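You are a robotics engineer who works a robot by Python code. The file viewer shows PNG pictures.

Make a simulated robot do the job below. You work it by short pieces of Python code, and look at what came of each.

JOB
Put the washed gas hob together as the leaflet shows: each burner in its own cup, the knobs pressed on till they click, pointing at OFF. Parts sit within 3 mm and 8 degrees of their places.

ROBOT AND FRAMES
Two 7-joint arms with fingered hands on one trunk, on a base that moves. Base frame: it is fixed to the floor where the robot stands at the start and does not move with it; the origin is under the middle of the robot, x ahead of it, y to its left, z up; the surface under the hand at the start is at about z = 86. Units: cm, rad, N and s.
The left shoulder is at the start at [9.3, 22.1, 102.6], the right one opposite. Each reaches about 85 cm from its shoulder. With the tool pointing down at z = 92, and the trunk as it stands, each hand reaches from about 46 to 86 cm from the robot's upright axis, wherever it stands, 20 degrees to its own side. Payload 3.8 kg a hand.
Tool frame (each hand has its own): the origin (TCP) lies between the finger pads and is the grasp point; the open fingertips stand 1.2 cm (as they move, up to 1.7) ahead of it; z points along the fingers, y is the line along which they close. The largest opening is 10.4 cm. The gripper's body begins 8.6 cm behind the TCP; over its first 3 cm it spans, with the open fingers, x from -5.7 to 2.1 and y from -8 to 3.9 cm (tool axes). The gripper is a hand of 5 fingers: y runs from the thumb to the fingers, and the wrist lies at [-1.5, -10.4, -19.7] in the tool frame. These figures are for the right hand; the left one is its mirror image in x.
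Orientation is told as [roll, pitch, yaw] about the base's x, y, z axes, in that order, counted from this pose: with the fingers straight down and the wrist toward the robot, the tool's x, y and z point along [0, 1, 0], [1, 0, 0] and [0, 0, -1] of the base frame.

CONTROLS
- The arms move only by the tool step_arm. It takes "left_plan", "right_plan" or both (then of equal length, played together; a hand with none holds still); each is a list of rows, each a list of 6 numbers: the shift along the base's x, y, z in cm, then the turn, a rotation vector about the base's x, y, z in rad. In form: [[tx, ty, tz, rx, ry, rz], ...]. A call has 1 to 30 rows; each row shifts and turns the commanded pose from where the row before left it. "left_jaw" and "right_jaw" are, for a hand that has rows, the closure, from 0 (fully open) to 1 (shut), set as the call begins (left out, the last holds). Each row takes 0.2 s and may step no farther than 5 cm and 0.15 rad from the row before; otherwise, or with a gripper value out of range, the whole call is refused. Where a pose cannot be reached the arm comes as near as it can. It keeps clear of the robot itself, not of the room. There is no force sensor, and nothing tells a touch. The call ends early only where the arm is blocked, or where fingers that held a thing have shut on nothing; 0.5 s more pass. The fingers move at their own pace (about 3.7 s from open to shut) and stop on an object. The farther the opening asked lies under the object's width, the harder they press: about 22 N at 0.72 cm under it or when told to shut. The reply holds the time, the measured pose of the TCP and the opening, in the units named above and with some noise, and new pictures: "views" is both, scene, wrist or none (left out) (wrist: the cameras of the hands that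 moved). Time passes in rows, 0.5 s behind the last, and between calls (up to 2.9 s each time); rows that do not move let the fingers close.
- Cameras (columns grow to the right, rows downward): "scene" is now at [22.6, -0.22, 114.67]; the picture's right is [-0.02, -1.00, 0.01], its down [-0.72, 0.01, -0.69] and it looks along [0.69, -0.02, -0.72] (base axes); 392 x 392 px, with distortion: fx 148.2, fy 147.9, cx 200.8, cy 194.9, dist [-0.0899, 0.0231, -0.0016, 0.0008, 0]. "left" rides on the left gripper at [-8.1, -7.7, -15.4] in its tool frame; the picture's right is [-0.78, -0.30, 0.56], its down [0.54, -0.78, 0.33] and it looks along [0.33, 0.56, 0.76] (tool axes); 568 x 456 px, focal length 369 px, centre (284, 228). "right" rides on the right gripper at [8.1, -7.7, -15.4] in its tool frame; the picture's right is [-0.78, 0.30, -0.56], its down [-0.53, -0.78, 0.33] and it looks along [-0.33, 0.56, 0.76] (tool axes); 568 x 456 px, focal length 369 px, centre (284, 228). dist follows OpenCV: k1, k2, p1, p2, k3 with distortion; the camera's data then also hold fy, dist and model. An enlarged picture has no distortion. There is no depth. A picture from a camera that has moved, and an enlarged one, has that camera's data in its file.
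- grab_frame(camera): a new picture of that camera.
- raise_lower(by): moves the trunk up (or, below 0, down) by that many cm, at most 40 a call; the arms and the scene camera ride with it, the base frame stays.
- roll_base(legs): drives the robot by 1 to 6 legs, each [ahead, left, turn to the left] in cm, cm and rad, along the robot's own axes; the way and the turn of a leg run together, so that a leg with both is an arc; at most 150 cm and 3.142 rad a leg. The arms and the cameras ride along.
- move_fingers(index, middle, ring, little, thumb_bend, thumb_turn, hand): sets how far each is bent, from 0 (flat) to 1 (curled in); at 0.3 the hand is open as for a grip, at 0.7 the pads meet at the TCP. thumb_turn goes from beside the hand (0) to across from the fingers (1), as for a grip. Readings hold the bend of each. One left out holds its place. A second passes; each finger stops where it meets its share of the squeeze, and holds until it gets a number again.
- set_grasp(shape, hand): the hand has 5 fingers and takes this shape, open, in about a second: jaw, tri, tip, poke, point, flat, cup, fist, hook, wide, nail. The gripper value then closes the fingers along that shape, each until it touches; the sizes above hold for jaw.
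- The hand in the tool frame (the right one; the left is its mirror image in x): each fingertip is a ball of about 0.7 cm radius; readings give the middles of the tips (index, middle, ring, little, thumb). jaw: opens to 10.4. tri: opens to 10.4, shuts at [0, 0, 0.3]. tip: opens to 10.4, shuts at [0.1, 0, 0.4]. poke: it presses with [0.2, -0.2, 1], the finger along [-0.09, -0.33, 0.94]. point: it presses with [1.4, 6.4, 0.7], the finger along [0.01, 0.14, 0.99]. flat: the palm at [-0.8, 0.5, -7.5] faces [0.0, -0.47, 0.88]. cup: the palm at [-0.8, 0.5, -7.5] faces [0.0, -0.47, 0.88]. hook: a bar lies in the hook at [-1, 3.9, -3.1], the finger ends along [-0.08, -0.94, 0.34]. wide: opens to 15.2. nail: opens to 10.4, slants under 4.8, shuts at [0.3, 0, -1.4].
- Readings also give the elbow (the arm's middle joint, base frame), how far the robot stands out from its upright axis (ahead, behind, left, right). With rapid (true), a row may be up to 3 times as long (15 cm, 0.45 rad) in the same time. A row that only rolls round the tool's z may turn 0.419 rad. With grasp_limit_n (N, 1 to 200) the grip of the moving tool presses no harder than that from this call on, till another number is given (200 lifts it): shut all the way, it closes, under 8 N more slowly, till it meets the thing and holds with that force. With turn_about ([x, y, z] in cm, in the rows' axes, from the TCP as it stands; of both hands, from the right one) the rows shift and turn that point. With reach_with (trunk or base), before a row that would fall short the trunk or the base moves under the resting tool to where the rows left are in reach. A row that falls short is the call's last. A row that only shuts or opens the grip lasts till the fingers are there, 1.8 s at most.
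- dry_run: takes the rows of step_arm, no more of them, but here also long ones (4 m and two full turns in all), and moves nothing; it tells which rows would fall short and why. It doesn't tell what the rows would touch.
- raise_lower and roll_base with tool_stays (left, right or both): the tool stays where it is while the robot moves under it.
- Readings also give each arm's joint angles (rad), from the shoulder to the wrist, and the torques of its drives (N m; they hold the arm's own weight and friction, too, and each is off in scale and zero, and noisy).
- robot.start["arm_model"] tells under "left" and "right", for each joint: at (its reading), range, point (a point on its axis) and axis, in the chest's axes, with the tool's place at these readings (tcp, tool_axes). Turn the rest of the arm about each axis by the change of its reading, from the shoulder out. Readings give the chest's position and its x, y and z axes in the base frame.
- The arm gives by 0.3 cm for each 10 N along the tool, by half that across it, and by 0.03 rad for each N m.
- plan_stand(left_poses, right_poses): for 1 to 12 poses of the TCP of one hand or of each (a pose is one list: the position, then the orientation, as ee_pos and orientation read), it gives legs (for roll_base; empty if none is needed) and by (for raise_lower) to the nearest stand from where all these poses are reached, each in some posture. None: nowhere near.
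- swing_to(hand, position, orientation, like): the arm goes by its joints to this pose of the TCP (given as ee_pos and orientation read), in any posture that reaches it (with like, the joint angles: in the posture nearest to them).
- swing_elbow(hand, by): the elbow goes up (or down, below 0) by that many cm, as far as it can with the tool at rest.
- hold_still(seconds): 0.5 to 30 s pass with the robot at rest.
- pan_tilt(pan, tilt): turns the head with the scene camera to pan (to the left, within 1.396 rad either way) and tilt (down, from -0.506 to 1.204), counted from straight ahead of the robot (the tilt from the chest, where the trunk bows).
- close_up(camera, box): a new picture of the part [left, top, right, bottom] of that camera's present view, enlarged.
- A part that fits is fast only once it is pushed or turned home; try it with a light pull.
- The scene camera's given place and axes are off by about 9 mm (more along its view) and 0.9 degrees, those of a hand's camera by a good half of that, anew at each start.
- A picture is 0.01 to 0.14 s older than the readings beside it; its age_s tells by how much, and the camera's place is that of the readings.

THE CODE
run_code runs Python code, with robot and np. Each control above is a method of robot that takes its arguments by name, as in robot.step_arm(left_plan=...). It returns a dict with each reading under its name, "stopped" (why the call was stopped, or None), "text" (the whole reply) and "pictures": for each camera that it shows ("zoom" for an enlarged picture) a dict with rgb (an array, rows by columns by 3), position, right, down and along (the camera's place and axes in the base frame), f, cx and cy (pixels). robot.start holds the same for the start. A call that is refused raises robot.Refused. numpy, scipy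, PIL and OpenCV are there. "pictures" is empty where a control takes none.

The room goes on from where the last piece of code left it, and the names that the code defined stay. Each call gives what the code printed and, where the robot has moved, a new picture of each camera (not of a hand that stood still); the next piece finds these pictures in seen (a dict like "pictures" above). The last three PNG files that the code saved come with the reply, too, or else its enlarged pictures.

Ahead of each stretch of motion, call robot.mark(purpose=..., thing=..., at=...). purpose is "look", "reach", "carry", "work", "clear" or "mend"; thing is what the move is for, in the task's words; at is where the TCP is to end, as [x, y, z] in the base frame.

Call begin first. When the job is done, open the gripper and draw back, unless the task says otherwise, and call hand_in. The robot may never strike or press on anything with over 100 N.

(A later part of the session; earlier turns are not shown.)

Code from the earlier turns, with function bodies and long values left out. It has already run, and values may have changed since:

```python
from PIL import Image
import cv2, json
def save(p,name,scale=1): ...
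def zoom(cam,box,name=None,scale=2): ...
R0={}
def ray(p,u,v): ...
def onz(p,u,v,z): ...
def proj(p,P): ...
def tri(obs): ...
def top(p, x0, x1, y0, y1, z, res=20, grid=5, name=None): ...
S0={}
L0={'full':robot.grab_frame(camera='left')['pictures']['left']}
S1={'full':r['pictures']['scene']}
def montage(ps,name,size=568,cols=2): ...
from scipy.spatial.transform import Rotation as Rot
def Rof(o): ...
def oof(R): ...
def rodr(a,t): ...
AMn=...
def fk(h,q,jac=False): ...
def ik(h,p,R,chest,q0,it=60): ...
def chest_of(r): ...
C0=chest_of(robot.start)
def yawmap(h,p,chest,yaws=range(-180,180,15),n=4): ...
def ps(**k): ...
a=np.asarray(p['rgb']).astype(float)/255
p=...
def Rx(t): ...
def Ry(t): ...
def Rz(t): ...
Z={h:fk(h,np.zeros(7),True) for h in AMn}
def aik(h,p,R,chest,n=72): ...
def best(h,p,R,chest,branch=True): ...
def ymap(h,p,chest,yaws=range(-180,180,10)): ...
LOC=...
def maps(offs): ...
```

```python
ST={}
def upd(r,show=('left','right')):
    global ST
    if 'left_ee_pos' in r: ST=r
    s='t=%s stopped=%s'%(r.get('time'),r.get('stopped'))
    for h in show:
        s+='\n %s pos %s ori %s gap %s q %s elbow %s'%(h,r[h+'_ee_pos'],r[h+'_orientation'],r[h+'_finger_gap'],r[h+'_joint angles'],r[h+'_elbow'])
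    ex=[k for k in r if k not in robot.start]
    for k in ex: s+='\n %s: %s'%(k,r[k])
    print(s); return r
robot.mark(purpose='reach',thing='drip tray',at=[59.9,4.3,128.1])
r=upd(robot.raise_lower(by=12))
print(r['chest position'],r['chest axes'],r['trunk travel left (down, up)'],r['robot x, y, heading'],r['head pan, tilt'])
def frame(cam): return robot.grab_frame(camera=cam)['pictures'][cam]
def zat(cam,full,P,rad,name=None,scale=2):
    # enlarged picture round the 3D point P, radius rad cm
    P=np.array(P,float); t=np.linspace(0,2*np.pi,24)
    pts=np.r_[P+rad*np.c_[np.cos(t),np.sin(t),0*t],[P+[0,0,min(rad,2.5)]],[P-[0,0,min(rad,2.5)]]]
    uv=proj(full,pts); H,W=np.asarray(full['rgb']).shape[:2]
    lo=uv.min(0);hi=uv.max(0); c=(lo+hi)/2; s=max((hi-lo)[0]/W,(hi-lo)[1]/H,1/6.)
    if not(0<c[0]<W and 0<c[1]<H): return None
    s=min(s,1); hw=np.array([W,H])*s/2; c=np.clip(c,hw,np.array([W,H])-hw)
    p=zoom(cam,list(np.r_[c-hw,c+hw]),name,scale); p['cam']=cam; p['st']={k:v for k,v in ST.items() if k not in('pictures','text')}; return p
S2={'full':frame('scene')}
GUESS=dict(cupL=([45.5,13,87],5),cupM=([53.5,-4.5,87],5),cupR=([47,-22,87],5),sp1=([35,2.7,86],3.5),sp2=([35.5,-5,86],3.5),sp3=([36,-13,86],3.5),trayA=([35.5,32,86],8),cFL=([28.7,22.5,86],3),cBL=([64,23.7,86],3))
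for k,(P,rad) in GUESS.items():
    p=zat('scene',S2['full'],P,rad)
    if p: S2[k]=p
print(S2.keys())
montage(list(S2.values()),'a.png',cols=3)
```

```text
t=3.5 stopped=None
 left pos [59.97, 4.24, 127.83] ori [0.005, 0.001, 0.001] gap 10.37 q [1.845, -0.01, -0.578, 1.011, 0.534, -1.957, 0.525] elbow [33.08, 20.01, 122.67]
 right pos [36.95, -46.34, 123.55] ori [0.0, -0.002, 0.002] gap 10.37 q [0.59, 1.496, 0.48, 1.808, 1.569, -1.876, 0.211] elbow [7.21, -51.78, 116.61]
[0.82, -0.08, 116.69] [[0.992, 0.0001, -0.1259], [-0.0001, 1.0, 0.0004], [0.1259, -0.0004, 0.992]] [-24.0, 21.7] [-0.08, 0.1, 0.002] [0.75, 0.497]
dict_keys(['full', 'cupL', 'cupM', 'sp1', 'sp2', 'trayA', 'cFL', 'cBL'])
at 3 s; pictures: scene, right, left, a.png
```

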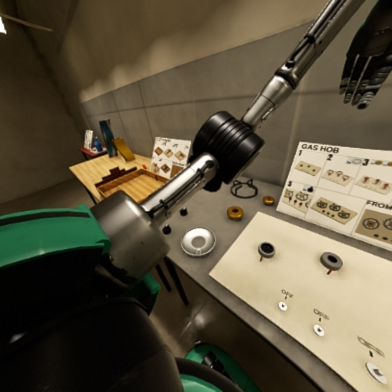

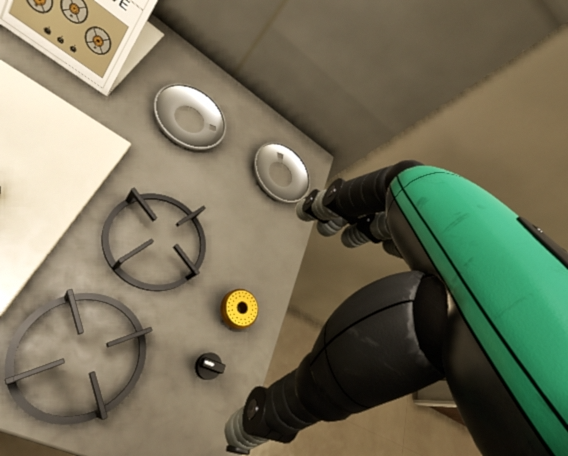

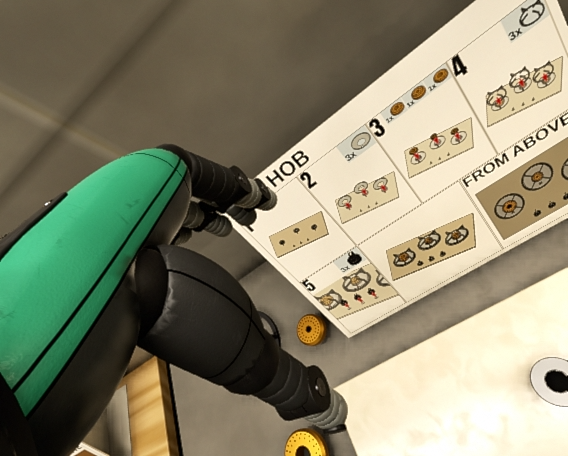

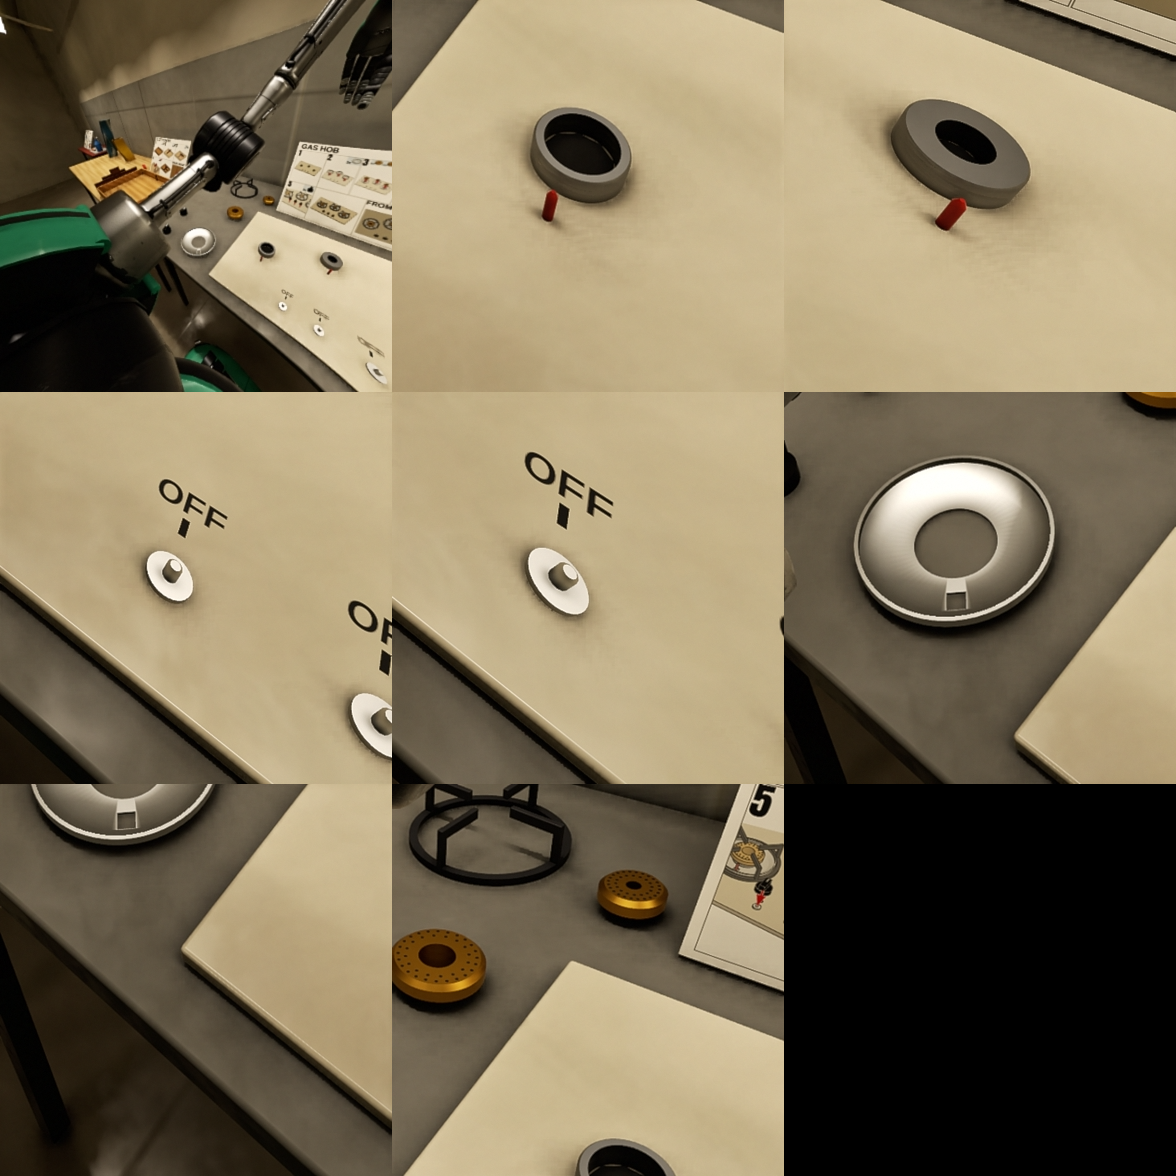

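```python
S2['kn1']=zat('scene',S2['full'],[42,48,86],3); S2['kn2']=zat('scene',S2['full'],[30,45,86],3)
S2['burL']=zat('scene',S2['full'],[55.5,31,86],4); S2['sup1']=zat('scene',S2['full'],[74,36,86],11);S2['burS']=zat('scene',S2['full'],[72,23,86],4)
robot.mark(purpose='look',thing='hob',at=ST['left_ee_pos'])
r=robot.pan_tilt(pan=0.15,tilt=0.8); ST=r
GUESS.update(cFR=([30.5,-33,86],3),cBR=([65.5,-32,86],3),trayB=([76.5,-36,86],8),trayC=([79,-56,86],8),burL=([55.5,31,87],4),burS=([72,23,87],4),burM=([49,-58,87],4),sup1=([74,37,86],10),sup2=([53,-42.5,86],10),sup3=([35,-42,86],10),kn1=([42,48,87],3),kn2=([30,45,87],3),kn3=([40,-57.5,87],3))
def shots(cam,keys):
    D={'full':frame(cam)}; D['full']['cam']=cam; D['full']['st']={k:v for k,v in ST.items() if k not in('pictures','text')}
    for k in keys:
        p=zat(cam,D['full'],*GUESS[k])
        if p: D[k]=p
    return D
S3=shots('scene',GUESS.keys())
R1=shots('right',['cBR','trayB','trayC','burM','sup2','sup3','kn3'])
L1=shots('left',['cupM','burS','burL','cBL'])
for D,c in((S0,'scene'),(S1,'scene'),(S2,'scene'),(R0,'right'),(L0,'left')):
    for p in D.values(): p['cam']=c
print(S3.keys())
montage(list(S3.values())[:12],'a.png',cols=4)
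montage(list(S3.values())[12:],'b.png',cols=4)
montage(list(L1.values())[1:]+[R1['cBR'],L0['cup']],'c.png',cols=3)
```

```text
dict_keys(['full', 'cupL', 'cupM', 'cupR', 'sp1', 'sp2', 'sp3', 'trayA', 'cFL', 'cBL', 'cFR', 'cBR', 'trayB', 'trayC', 'burL', 'burS', 'burM', 'sup1', 'sup2', 'sup3', 'kn1', 'kn2'])
at 5 s; pictures: scene, a.png, b.png, c.png
```

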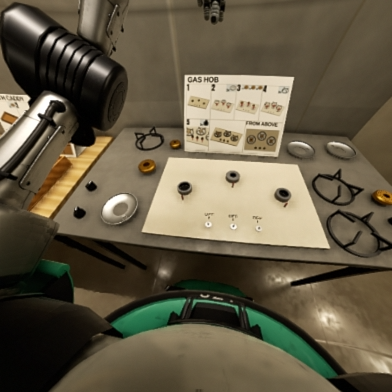

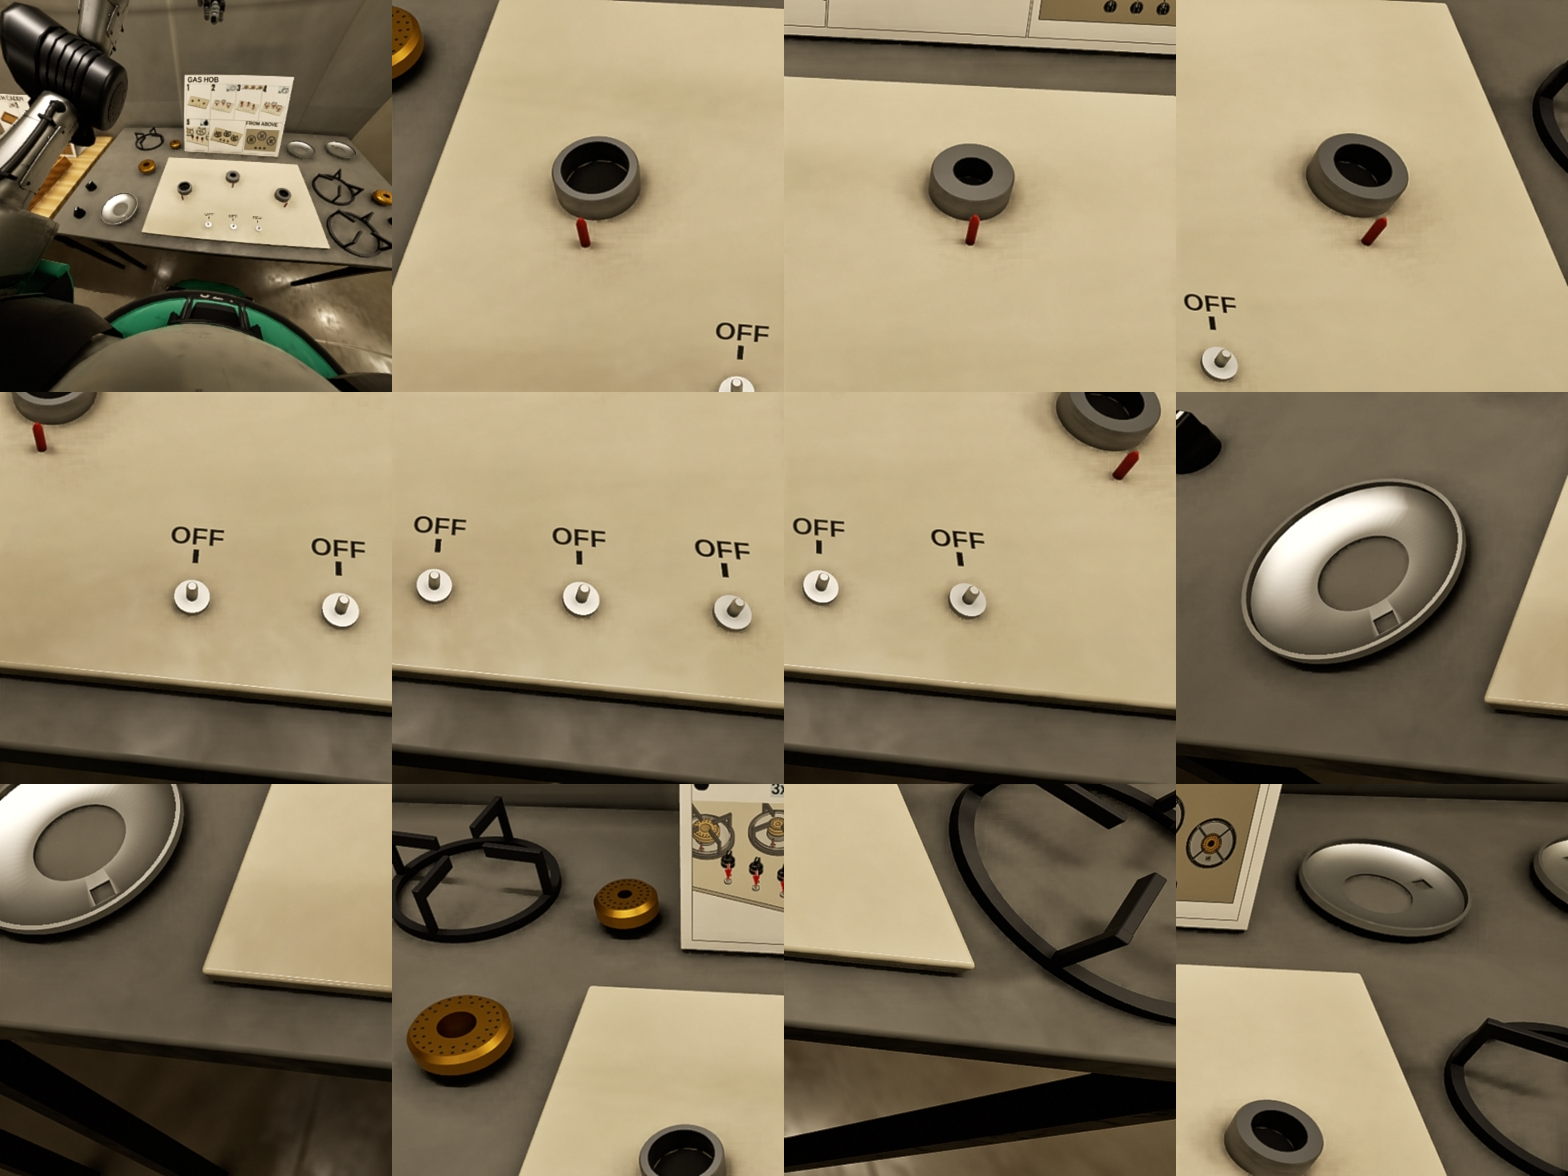

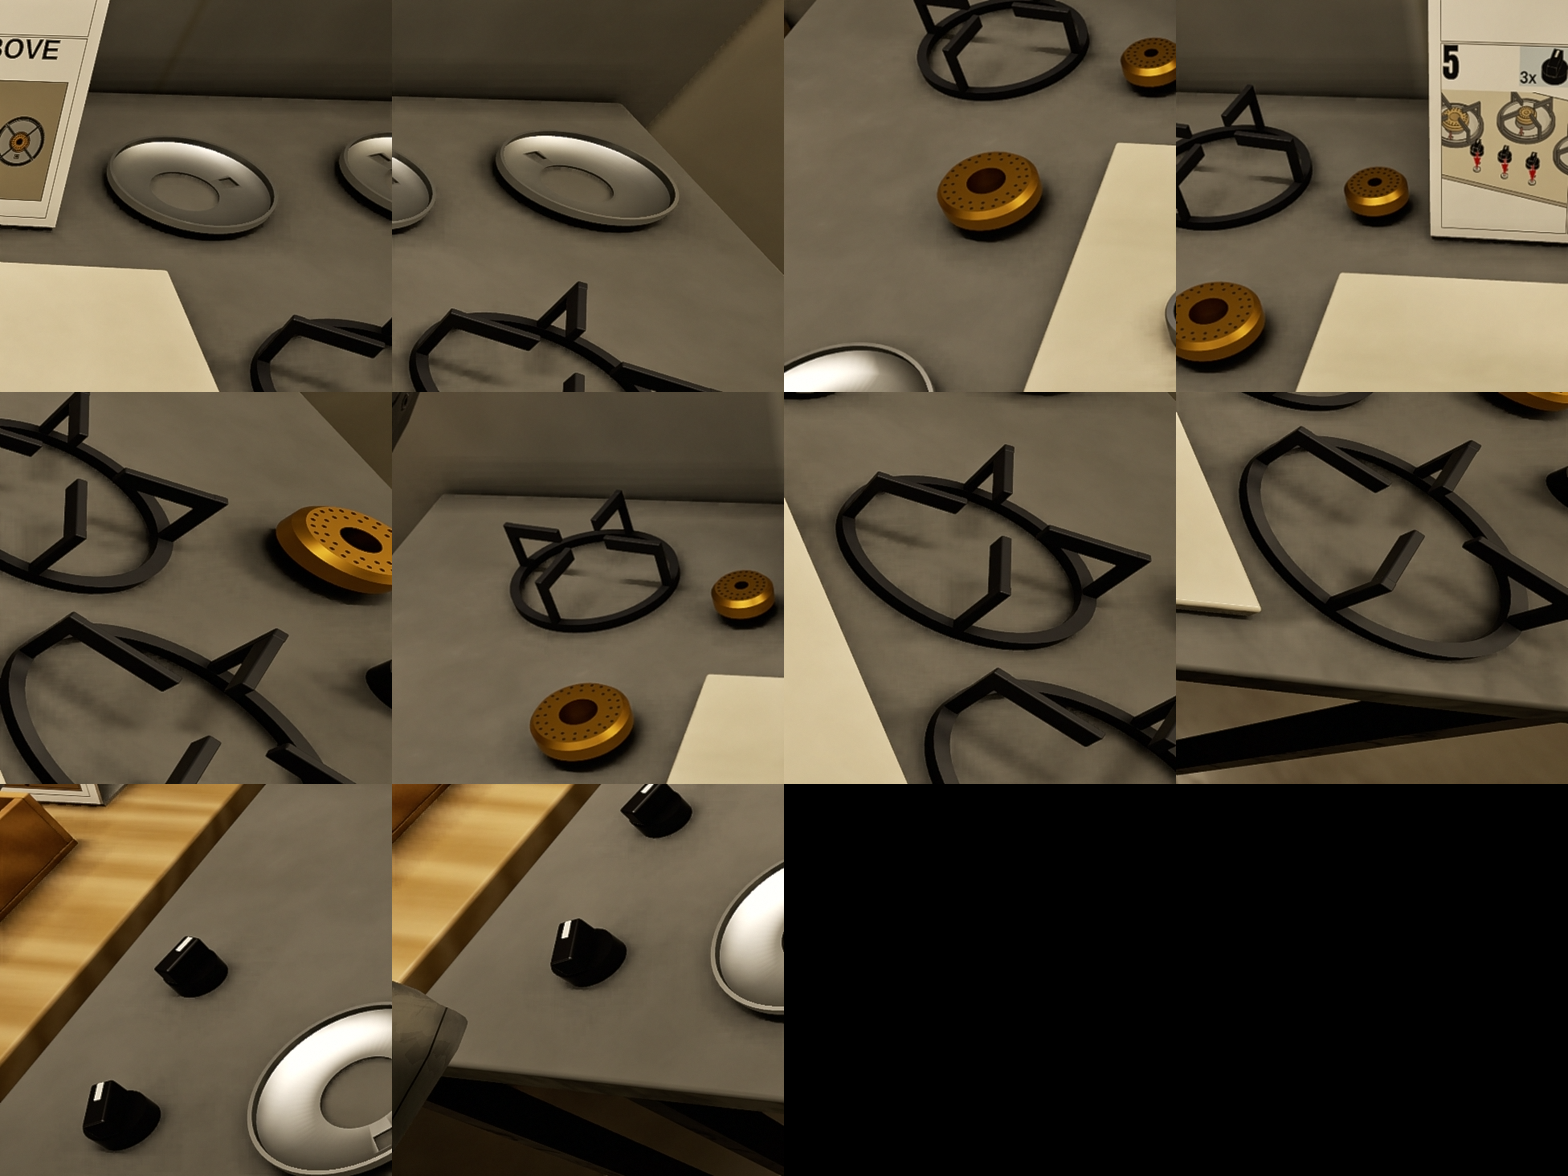

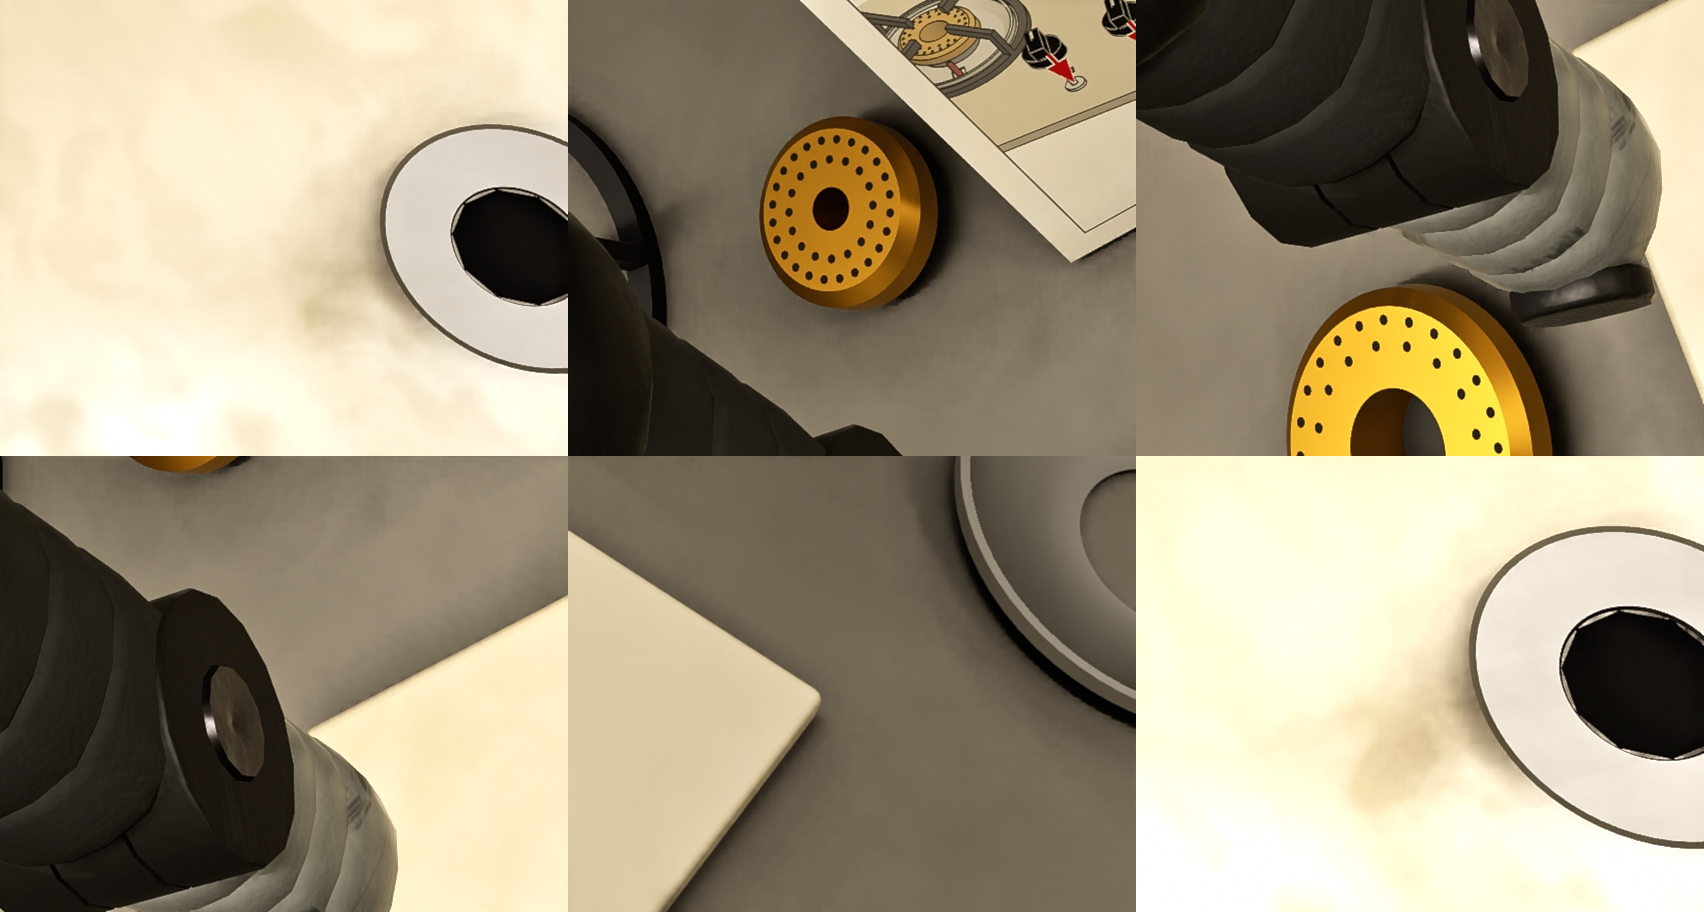

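```python
from scipy.ndimage import map_coordinates, gaussian_filter
PRM={}
for c in('scene','left','right'):
    PRM[c+'_t']=np.zeros(3); PRM[c+'_r']=np.zeros(3)
def vkey(p): return (p['cam'],)+tuple(np.round(np.array(p['position'])/0.5).astype(int))
VIEWS=[]
def vid(p):
    if 'vid' in p: return p['vid']
    for i,(c,pos,al) in enumerate(VIEWS):
        if c==p['cam'] and np.linalg.norm(pos-p['position'])<0.08 and np.linalg.norm(al-p['along'])<0.003: p['vid']=i; return i
    VIEWS.append((p['cam'],np.array(p['position']),np.array(p['along']))); p['vid']=len(VIEWS)-1; return p['vid']
def cal(p,P=None,view=True):
    P=P or PRM; c=p['cam']; Rc=np.array([p['right'],p['down'],p['along']]).T
    t=P[c+'_t'].copy(); r=P[c+'_r'].copy()
    k='v%d'%vid(p)
    if view and k in P: t=t+P[k][:3]; r=r+P[k][3:]
    R=Rc@Rot.from_rotvec(r).as_matrix(); q=dict(p); q['position']=np.array(p['position'])+Rc@t
    q['right'],q['down'],q['along']=R.T; return q
def circ(c,r,n=90,a0=0,a1=360,R=None):
    t=np.radians(np.linspace(a0,a1,n,endpoint=(a1-a0<360))); L=r*np.c_[np.cos(t),np.sin(t),0*t]; N=np.c_[np.cos(t),np.sin(t),0*t]
    if R is not None: L=L@R.T; N=N@R.T
    return np.array(c)+L,N
def gray(p):
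    if '_g' not in p:
        a=np.asarray(p['rgb']).astype(float); p['_g']=gaussian_filter(a@np.array([.45,.45,.1]),0.6)
    return p['_g']
def prof(g,uv,nn,offs):
    Q=uv[:,None,:]+offs[None,:,None]*nn[:,None,:]-0.5
    return map_coordinates(g,[Q[...,1],Q[...,0]],order=1,mode='nearest')
def curve2d(q,P,N):
    uv=proj(q,P); T=np.cross([0,0,1.],N) if True else None
    tg=proj(q,P+1e-3*T)-uv; out=proj(q,P+1e-3*N)-uv
    nn=np.c_[tg[:,1],-tg[:,0]]; nn/=np.linalg.norm(nn,axis=1)[:,None]; nn*=np.sign((nn*out).sum(1))[:,None]
    return uv,nn
def inside(p,uv,m=3):
    H,W=np.asarray(p['rgb']).shape[:2]; return (uv[:,0]>m)&(uv[:,0]<W-m)&(uv[:,1]>m)&(uv[:,1]<H-m)
def snap(p,uv,nn,pol,w=3,thr=2.0):
    g=gray(p); offs=np.arange(-w-1,w+1.01,0.25); pr=prof(g,uv,nn,offs); d=(pr[:,4:]-pr[:,:-4]); o=offs[2:-2]
    d=np.abs(d) if pol==0 else d*pol
    d=gaussian_filter(d,(0,1.5)); i=d.argmax(1); m=d.max(1); ok=(i>0)&(i<len(o)-1)&(m>thr); i=np.clip(i,1,len(o)-2); k=np.arange(len(i))
    den=d[k,i-1]-2*d[k,i]+d[k,i+1]; s=o[i]+0.25*0.5*(d[k,i-1]-d[k,i+1])/np.where(np.abs(den)<1e-9,1,den)
    e=uv+s[:,None]*nn; ok&=inside(p,e)
    return e[ok]
def blob(p,uv0,thr,dark=True,amin=30):
    g=gray(p); m=((g<thr) if dark else (g>thr)).astype(np.uint8); m=cv2.morphologyEx(m,cv2.MORPH_CLOSE,np.ones((5,5),np.uint8))
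    cs,_=cv2.findContours(m,cv2.RETR_EXTERNAL,cv2.CHAIN_APPROX_NONE); cs=[c for c in cs if cv2.contourArea(c)>amin]
    c=min(cs,key=lambda c:np.linalg.norm(c[:,0].mean(0)-uv0)); return c[:,0]+0.5
def ellsnap(p,pts,pol,n=60,w=2.5):
    pts=pts[inside(p,pts)]
    for it in range(2):
        (x,y),(a,b),an=cv2.fitEllipse(pts.astype(np.float32)); t=np.linspace(0,2*np.pi,n,endpoint=False); c,s=np.cos(np.radians(an)),np.sin(np.radians(an)); M=np.array([[c,-s],[s,c]])
        uv=np.c_[a/2*np.cos(t),b/2*np.sin(t)]@M.T+[x,y]; nn=np.c_[np.cos(t)/a,np.sin(t)/b]@M.T; nn/=np.linalg.norm(nn,axis=1)[:,None]
        pts=snap(p,uv,nn,pol,w)
    return pts
def draw(p,sets,scale=2,gamma=1):
    a=np.asarray(p['rgb']).astype(float)/255; im=cv2.resize((a**gamma*255).astype(np.uint8),None,fx=scale,fy=scale,interpolation=cv2.INTER_CUBIC)
    cols=[(0,255,0),(255,0,255),(0,255,255),(255,60,60),(80,120,255),(255,255,0)]
    for i,uv in enumerate(sets):
        for u,v in np.atleast_2d(uv):
            if abs(u)<5000 and abs(v)<5000: cv2.circle(im,(int((u*scale-.5)*8),int((v*scale-.5)*8)),8,cols[i%6],-1,cv2.LINE_AA,3)
    return im
OBS=[]; vis=[]
def addc(p,name,pts): OBS.append(dict(p=p,kind='c',name=name,uv=pts))
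def addp(p,name,uv): OBS.append(dict(p=p,kind='p',name=name,uv=np.array(uv,float)))
G0=dict(cupL=[45.5,13,87.8],cupM=[53.5,-4.5,87.8],cupR=[47,-22,87.8],sp1=[34,2.7,86],sp2=[34.3,-5.1,86],sp3=[34.6,-13,86])
for D,lst in((S0,dict(cupL='cupL',cupM='cupM',cupR='cupR',sp1='sp1',sp2='sp1',sp3='sp2')),(S1,dict(cupL='cupL',cupM='cupM',sp1='sp1',sp2='sp2')),(S2,dict(cupL='cupL',cupM='cupM',sp1='sp1',sp2='sp2')),(S3,{k:k for k in G0})):
    for f,k in lst.items():
        p=D[k]; uv0=proj(p,G0[f])[0]
        if f[0]=='c':
            e=ellsnap(p,blob(p,uv0,38,amin=500),1); addc(p,f+'_in',e); vis.append(draw(p,[e],1))
        else:
            b=blob(p,proj(p,np.array(G0[f])+[2.3,0,0])[0],100,amin=15); g=gray(p); lo=(b.min(0)-3).astype(int); hi=(b.max(0)+4).astype(int)
            m=np.zeros(g.shape,np.uint8); cv2.fillPoly(m,[(b-0.5).astype(np.int32)],1); m=cv2.dilate(m,np.ones((3,3),np.uint8)); wgt=np.clip(150-g,0,100)*m; Y,X=np.indices(g.shape); c=np.array([(X*wgt).sum(),(Y*wgt).sum()])/wgt.sum()+.5
            addp(p,'tick'+f[2],c); vis.append(draw(p,[c],1))
montage(vis,'a.png',cols=5)
```

```text
at 5 s; pictures: a.png
```

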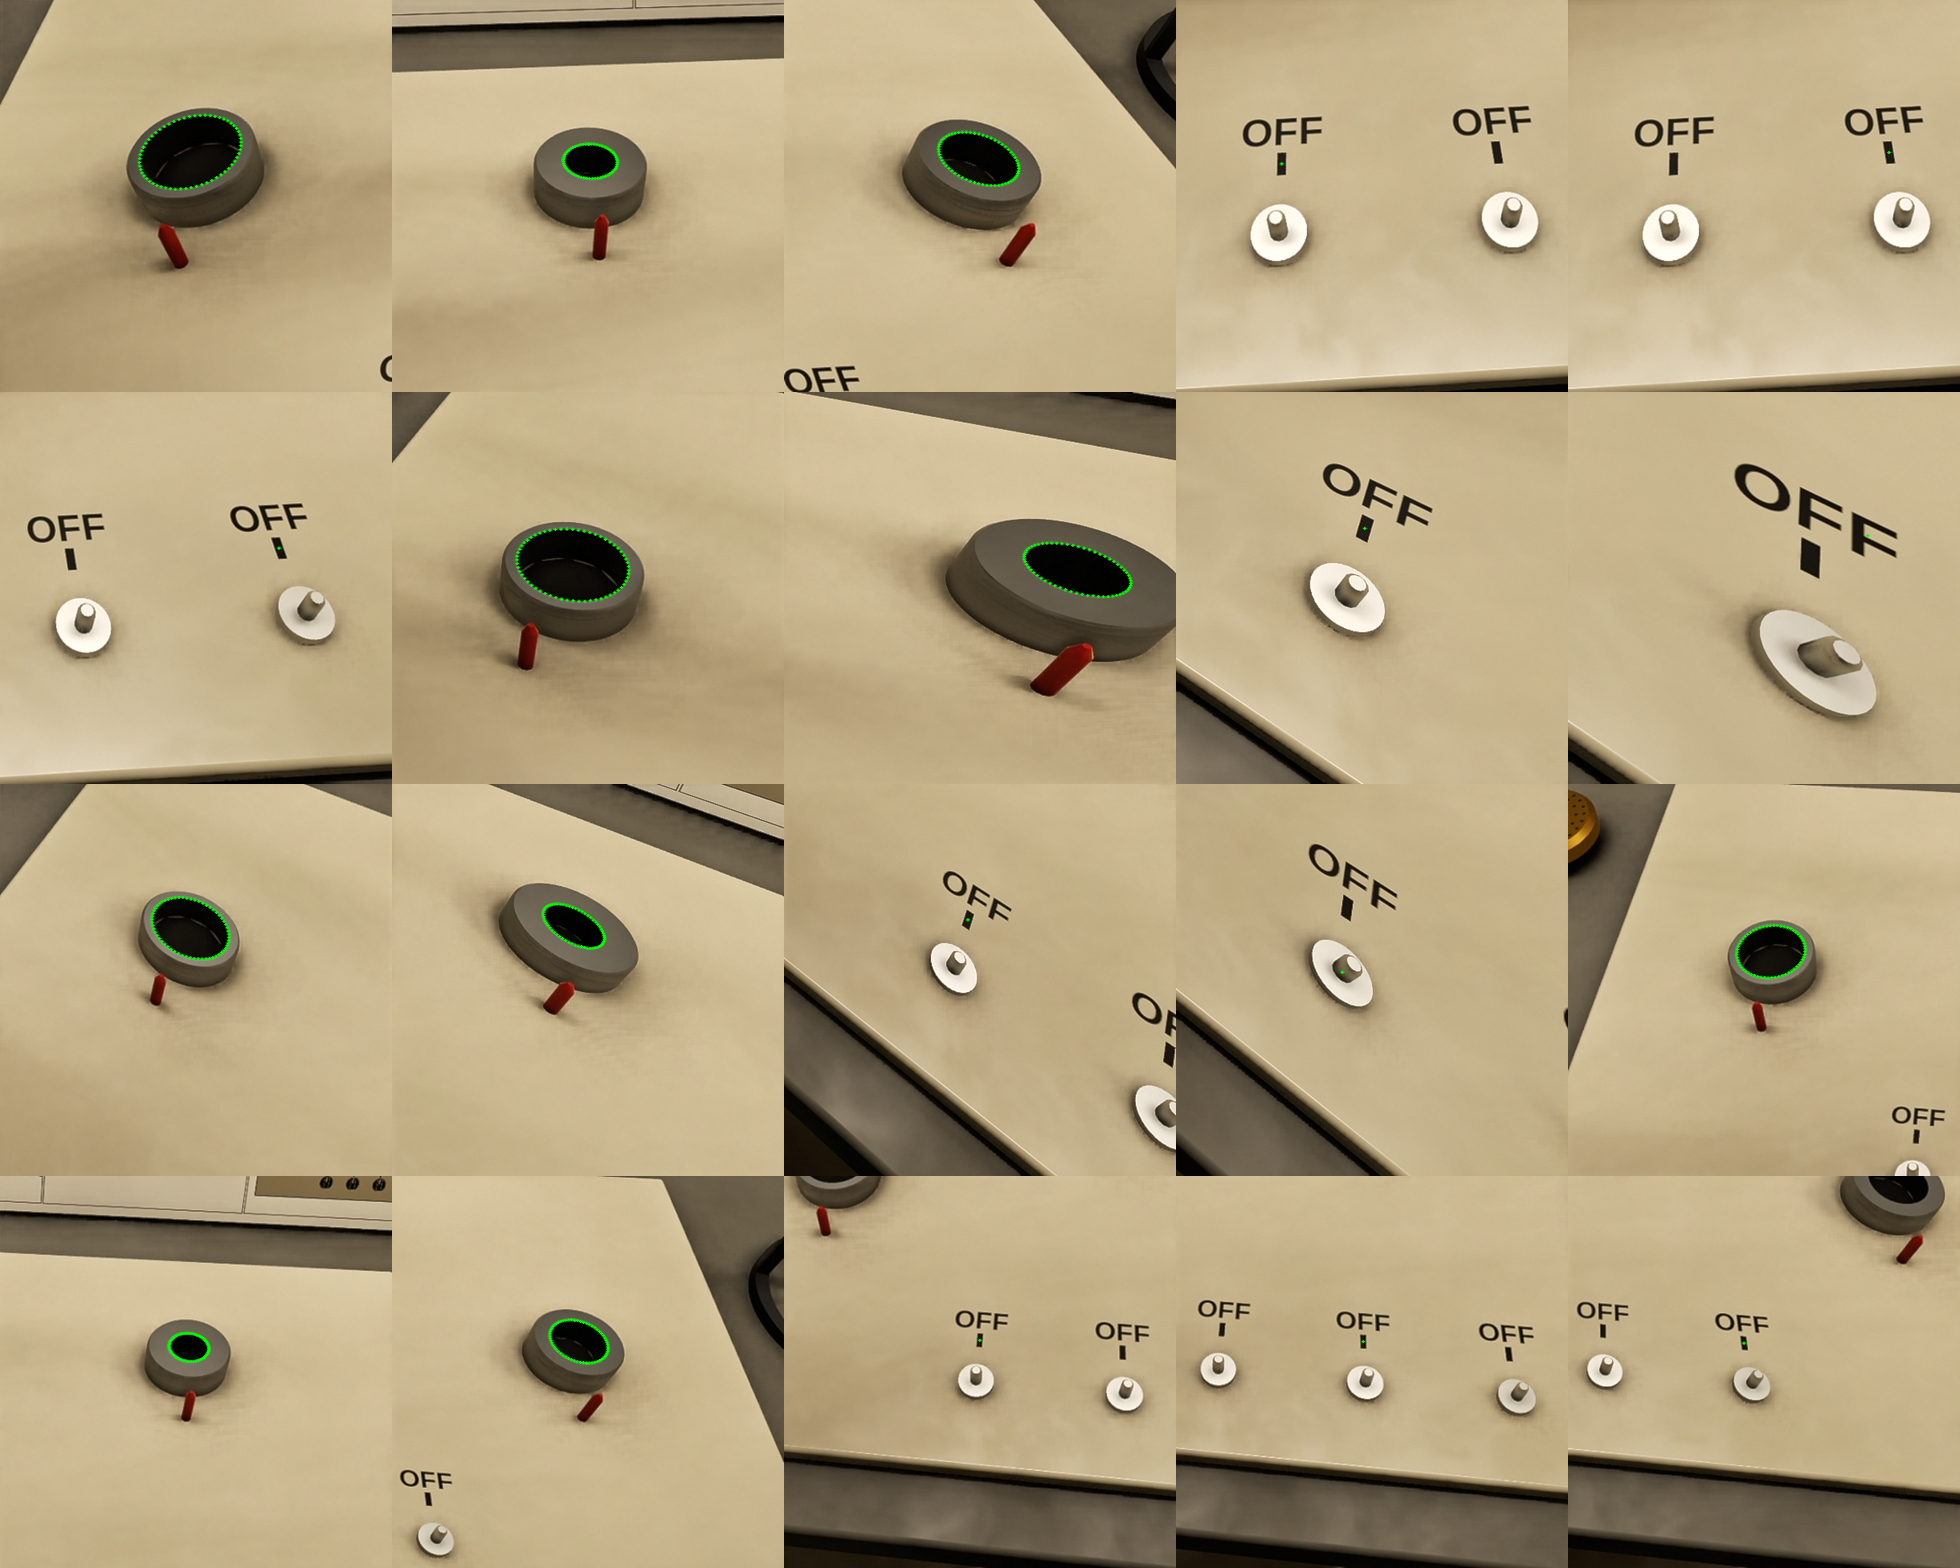

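```python
def tickc(p,uv0):
    g=gray(p); bg=np.median(g[max(0,int(uv0[1])-25):int(uv0[1])+25,max(0,int(uv0[0])-25):int(uv0[0])+25]); bg=max(bg,np.percentile(g,60))
    b=blob(p,uv0,bg*0.55,amin=15)
    m=np.zeros(g.shape,np.uint8); cv2.fillPoly(m,[(b-0.5).astype(np.int32)],1); m=cv2.dilate(m,np.ones((3,3),np.uint8)); wgt=np.clip(bg*.85-g,0,bg*.55)*m; Y,X=np.indices(g.shape)
    return np.array([(X*wgt).sum(),(Y*wgt).sum()])/wgt.sum()+.5
for o in OBS:
    if o['p'] is S1['sp2']: o['uv']=tickc(o['p'],(242,166))
    if o['p'] is S2['sp2']: o['uv']=tickc(o['p'],(171,124))
FEAT={}
def setp(**k):
    for a,b in k.items(): PRM[a]=np.atleast_1d(np.array(b,float))
setp(zhob=86,zcup=87.8,zbur=88,rL=2.1,rM=1.2,rR=1.6)
for c in 'LMR':
    PRM['cup'+c]=np.array(G0['cup'+c][:2],float); FEAT['cup%s_in'%c]=('cup'+c,'zcup','r'+c)
for i in '123':
    PRM['tick'+i]=np.array(G0['sp'+i][:2])+[2.3,0]; FEAT['tick'+i]=('tick'+i,'zhob',None)
setp(burS=[72,23],burM=[49,-58],burL=[55.5,31],hS=.6,hM=1,hL=1.4)
for c in 'SML': FEAT['bur%s_h'%c]=('bur'+c,'zbur','h'+c)
vis=[]
for p,n,uv,thr in [(R0['kb'],'burM',(344,114),50),(R1['burM'],'burM',None,50),(L1['burS'],'burS',(263,209),50),(L1['burL'],'burL',(262,430),110),(S3['burL'],'burL',(202,179),55),(S3['burS'],'burS',(198,182),45),(S2['burL'],'burL',None,55),(S2['burS'],'burS',None,45),(S0['burL'],'burL',None,45),(S0['burS'],'burS',None,45),(S3['burM'],'burM',(360,148),50)]:
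    uv=proj(p,np.r_[PRM[n],88])[0] if uv is None else uv
    try:
        e=ellsnap(p,blob(p,uv,thr,amin=40),1); vis.append(draw(p,[e],1)); addc(p,n+'_h',e)
    except Exception as ex: print(n,ex)
montage(vis,'a.png',cols=4)
def feat(P,name):
    f=FEAT[name]
    if callable(f): return f(P)
    return np.r_[P[f[0]][:2],P[f[1]][0]],(P[f[2]][0] if f[2] else None)
def rays(q,uv):
    uv=np.atleast_2d(uv); return np.c_[(uv[:,0]-q['cx'])/q['f'],(uv[:,1]-q['cy'])/q['f'],np.ones(len(uv))]@np.array([q['right'],q['down'],q['along']])
def cres(q,uv,c,r,nrm=np.array([0,0,1.])):
    def rad(uv):
        d=rays(q,uv); X=q['position']+d*(((c-q['position'])@nrm)/(d@nrm))[:,None]; return np.linalg.norm(X-c,axis=1)
    r0=rad(uv); g=np.hypot(rad(uv+[.5,0])-r0,rad(uv+[0,.5])-r0)*2
    return (r0-r)/g
def ores(o,P):
    q=cal(o['p'],P)
    if o['kind']=='f': return o['fn'](q,P)
    c,r=feat(P,o['name'])
    if o['kind']=='p': return (proj(q,c)[0]-o['uv'])
    return cres(q,o['uv'],c,r)
VS=dict(scene=(0.03,0.001),left=(0.03,0.001),right=(0.03,0.001))
def BA(obs=None,keys=None,verbose=True,fixed=()):
    obs=OBS if obs is None else obs
    if keys is None:
        for o in obs: PRM.setdefault('v%d'%vid(o['p']),np.zeros(6))
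        keys=[k for k in PRM if k not in fixed]
    class Tr(dict):
        def __getitem__(s,k): s.used.add(k); return dict.__getitem__(s,k)
    sl={};n=0
    for k in keys: sl[k]=slice(n,n+len(PRM[k])); n+=len(PRM[k])
    deps=[]
    for o in obs:
        T=Tr(PRM); T.used=set(); ores(o,T); deps.append([k for k in T.used if k in sl])
    sig=np.full(n,1e3); x0=np.concatenate([PRM[k] for k in keys]); mu=x0.copy()
    for k in keys:
        if k.endswith('_t') and k[:-2] in VS: sig[sl[k]]=[.5,.5,.8] if k[0]=='s' else [.3,.3,.45]; mu[sl[k]]=0
        if k.endswith('_r') and k[:-2] in VS: sig[sl[k]]=.012 if k[0]=='s' else .007; mu[sl[k]]=0
        if k[0]=='v' and k[1:].isdigit():
            a,b=VSV.get(int(k[1:]),VS[VIEWS[int(k[1:])][0]]); sig[sl[k]]=[a]*3+[b]*3; mu[sl[k]]=0
    for it in range(12):
        H=np.diag(1/sig**2); x=np.concatenate([PRM[k] for k in keys]); g=(x-mu)/sig**2
        for o,dp in zip(obs,deps):
            if not dp: continue
            r=ores(o,PRM); s=o.get('sig',0.4)*(max(1,len(r)/8)**.5); sc=max(0.6,20/2.5**it); w=1/(1+(r/sc)**2)/s**2; J=[];idx=[]
            for k in dp:
                for j in range(len(PRM[k])):
                    P=dict(PRM); v=PRM[k].copy(); v[j]+=1e-5; P[k]=v; J.append((ores(o,P)-r)/1e-5); idx.append(sl[k].start+j)
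            J=np.array(J); H[np.ix_(idx,idx)]+=(J*w)@J.T; g[idx]+=(J*w)@r
        dx=-np.linalg.solve(H,g)
        for k in keys: PRM[k]=PRM[k]+dx[sl[k]]
        if np.abs(dx).max()<1e-4 and it>4: break
    sd=np.sqrt(np.diag(np.linalg.inv(H)))
    if verbose:
        for k in keys:
            if sd[sl[k]].max()<500 and (verbose is True or k in verbose): print(k,np.round(PRM[k],4 if(k[-2:]=='_r' or k[0]=='v') else 2).tolist(),'+-',np.round(sd[sl[k]],3).tolist() if k[0]!='v' else '')
        rr=[(o['name'],vid(o['p']),round(float(np.median(np.abs(ores(o,PRM)))),2)) for o in obs]; print('median res',np.median([a[2] for a in rr]),'worst',sorted(rr,key=lambda a:-a[2])[:8])
VSV={}
BA()
```

```text
scene_t [0.07, 0.46, -1.55] +- [0.071, 0.171, 0.122]
scene_r [-0.0039, -0.0026, 0.0134] +- [0.001, 0.002, 0.002]
left_t [-0.1, 0.13, -0.14] +- [0.242, 0.249, 0.228]
left_r [-0.0044, -0.0003, 0.0032] +- [0.004, 0.004, 0.003]
right_t [-0.4, 0.07, -0.1] +- [0.24, 0.243, 0.443]
right_r [-0.0029, -0.0098, 0.001] +- [0.005, 0.005, 0.007]
zhob [87.49] +- [0.227]
zcup [89.3] +- [0.213]
zbur [88.95] +- [0.253]
rL [2.03] +- [0.006]
rM [1.23] +- [0.005]
rR [1.64] +- [0.007]
cupL [44.89, 12.5] +- [0.117, 0.127]
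cupM [52.34, -4.31] +- [0.127, 0.136]
cupR [45.8, -21.5] +- [0.129, 0.136]
tick1 [34.66, 2.74] +- [0.11, 0.1]
tick2 [34.86, -4.76] +- [0.111, 0.103]
tick3 [35.06, -12.27] +- [0.117, 0.112]
burS [71.58, 22.74] +- [0.194, 0.197]
burM [48.2, -57.22] +- [0.196, 0.277]
burL [55.06, 30.73] +- [0.155, 0.177]
hS [0.58] +- [0.005]
hM [0.97] +- [0.012]
hL [1.39] +- [0.007]
v0 [0.0012, -0.0161, 0.014, 0.0005, -0.0001, -0.0001] +- 
v1 [0.004, 0.0097, -0.0019, -0.0003, 0.0002, 0.0001] +- 
v2 [0.0018, 0.0015, 0.004, -0.0, -0.0002, -0.0001] +- 
v3 [-0.0067, 0.0066, -0.0183, -0.0002, 0.0, 0.0002] +- 
v4 [-0.0031, -0.0004, -0.0002, 0.0, -0.0001, 0.0] +- 
v5 [-0.0009, 0.0011, -0.0002, -0.0001, -0.0001, 0.0] +- 
v6 [-0.001, 0.0013, -0.0006, -0.0001, -0.0, 0.0001] +- 
median res 0.07 worst [('burM_h', 5, 79.03), ('burL_h', 2, 42.88), ('burS_h', 2, 32.76), ('burS_h', 3, 32.08), ('burM_h', 3, 8.36), ('cupM_in', 3, 0.12), ('tick3', 3, 0.11), ('cupM_in', 1, 0.09)]
at 5 s; pictures: none, as the robot has not moved
```

```python
OBS=[o for o in OBS if np.median(np.abs(ores(o,PRM)))<1]
ims=[top(cal(p),27,43,23,39,88,res=35,grid=1) for p in (S0['trayL'],S1['knobs'],S2['trayA'],S3['trayA'])]
montage(ims,'a.png')
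ims=[top(cal(p),67,83,-44,-28,88,res=35,grid=1) for p in (R0['trays'],R1['trayB'],S0['trayR1'],S3['trayB'])]
montage(ims,'b.png')
```

```text
at 5 s; pictures: a.png, b.png
```

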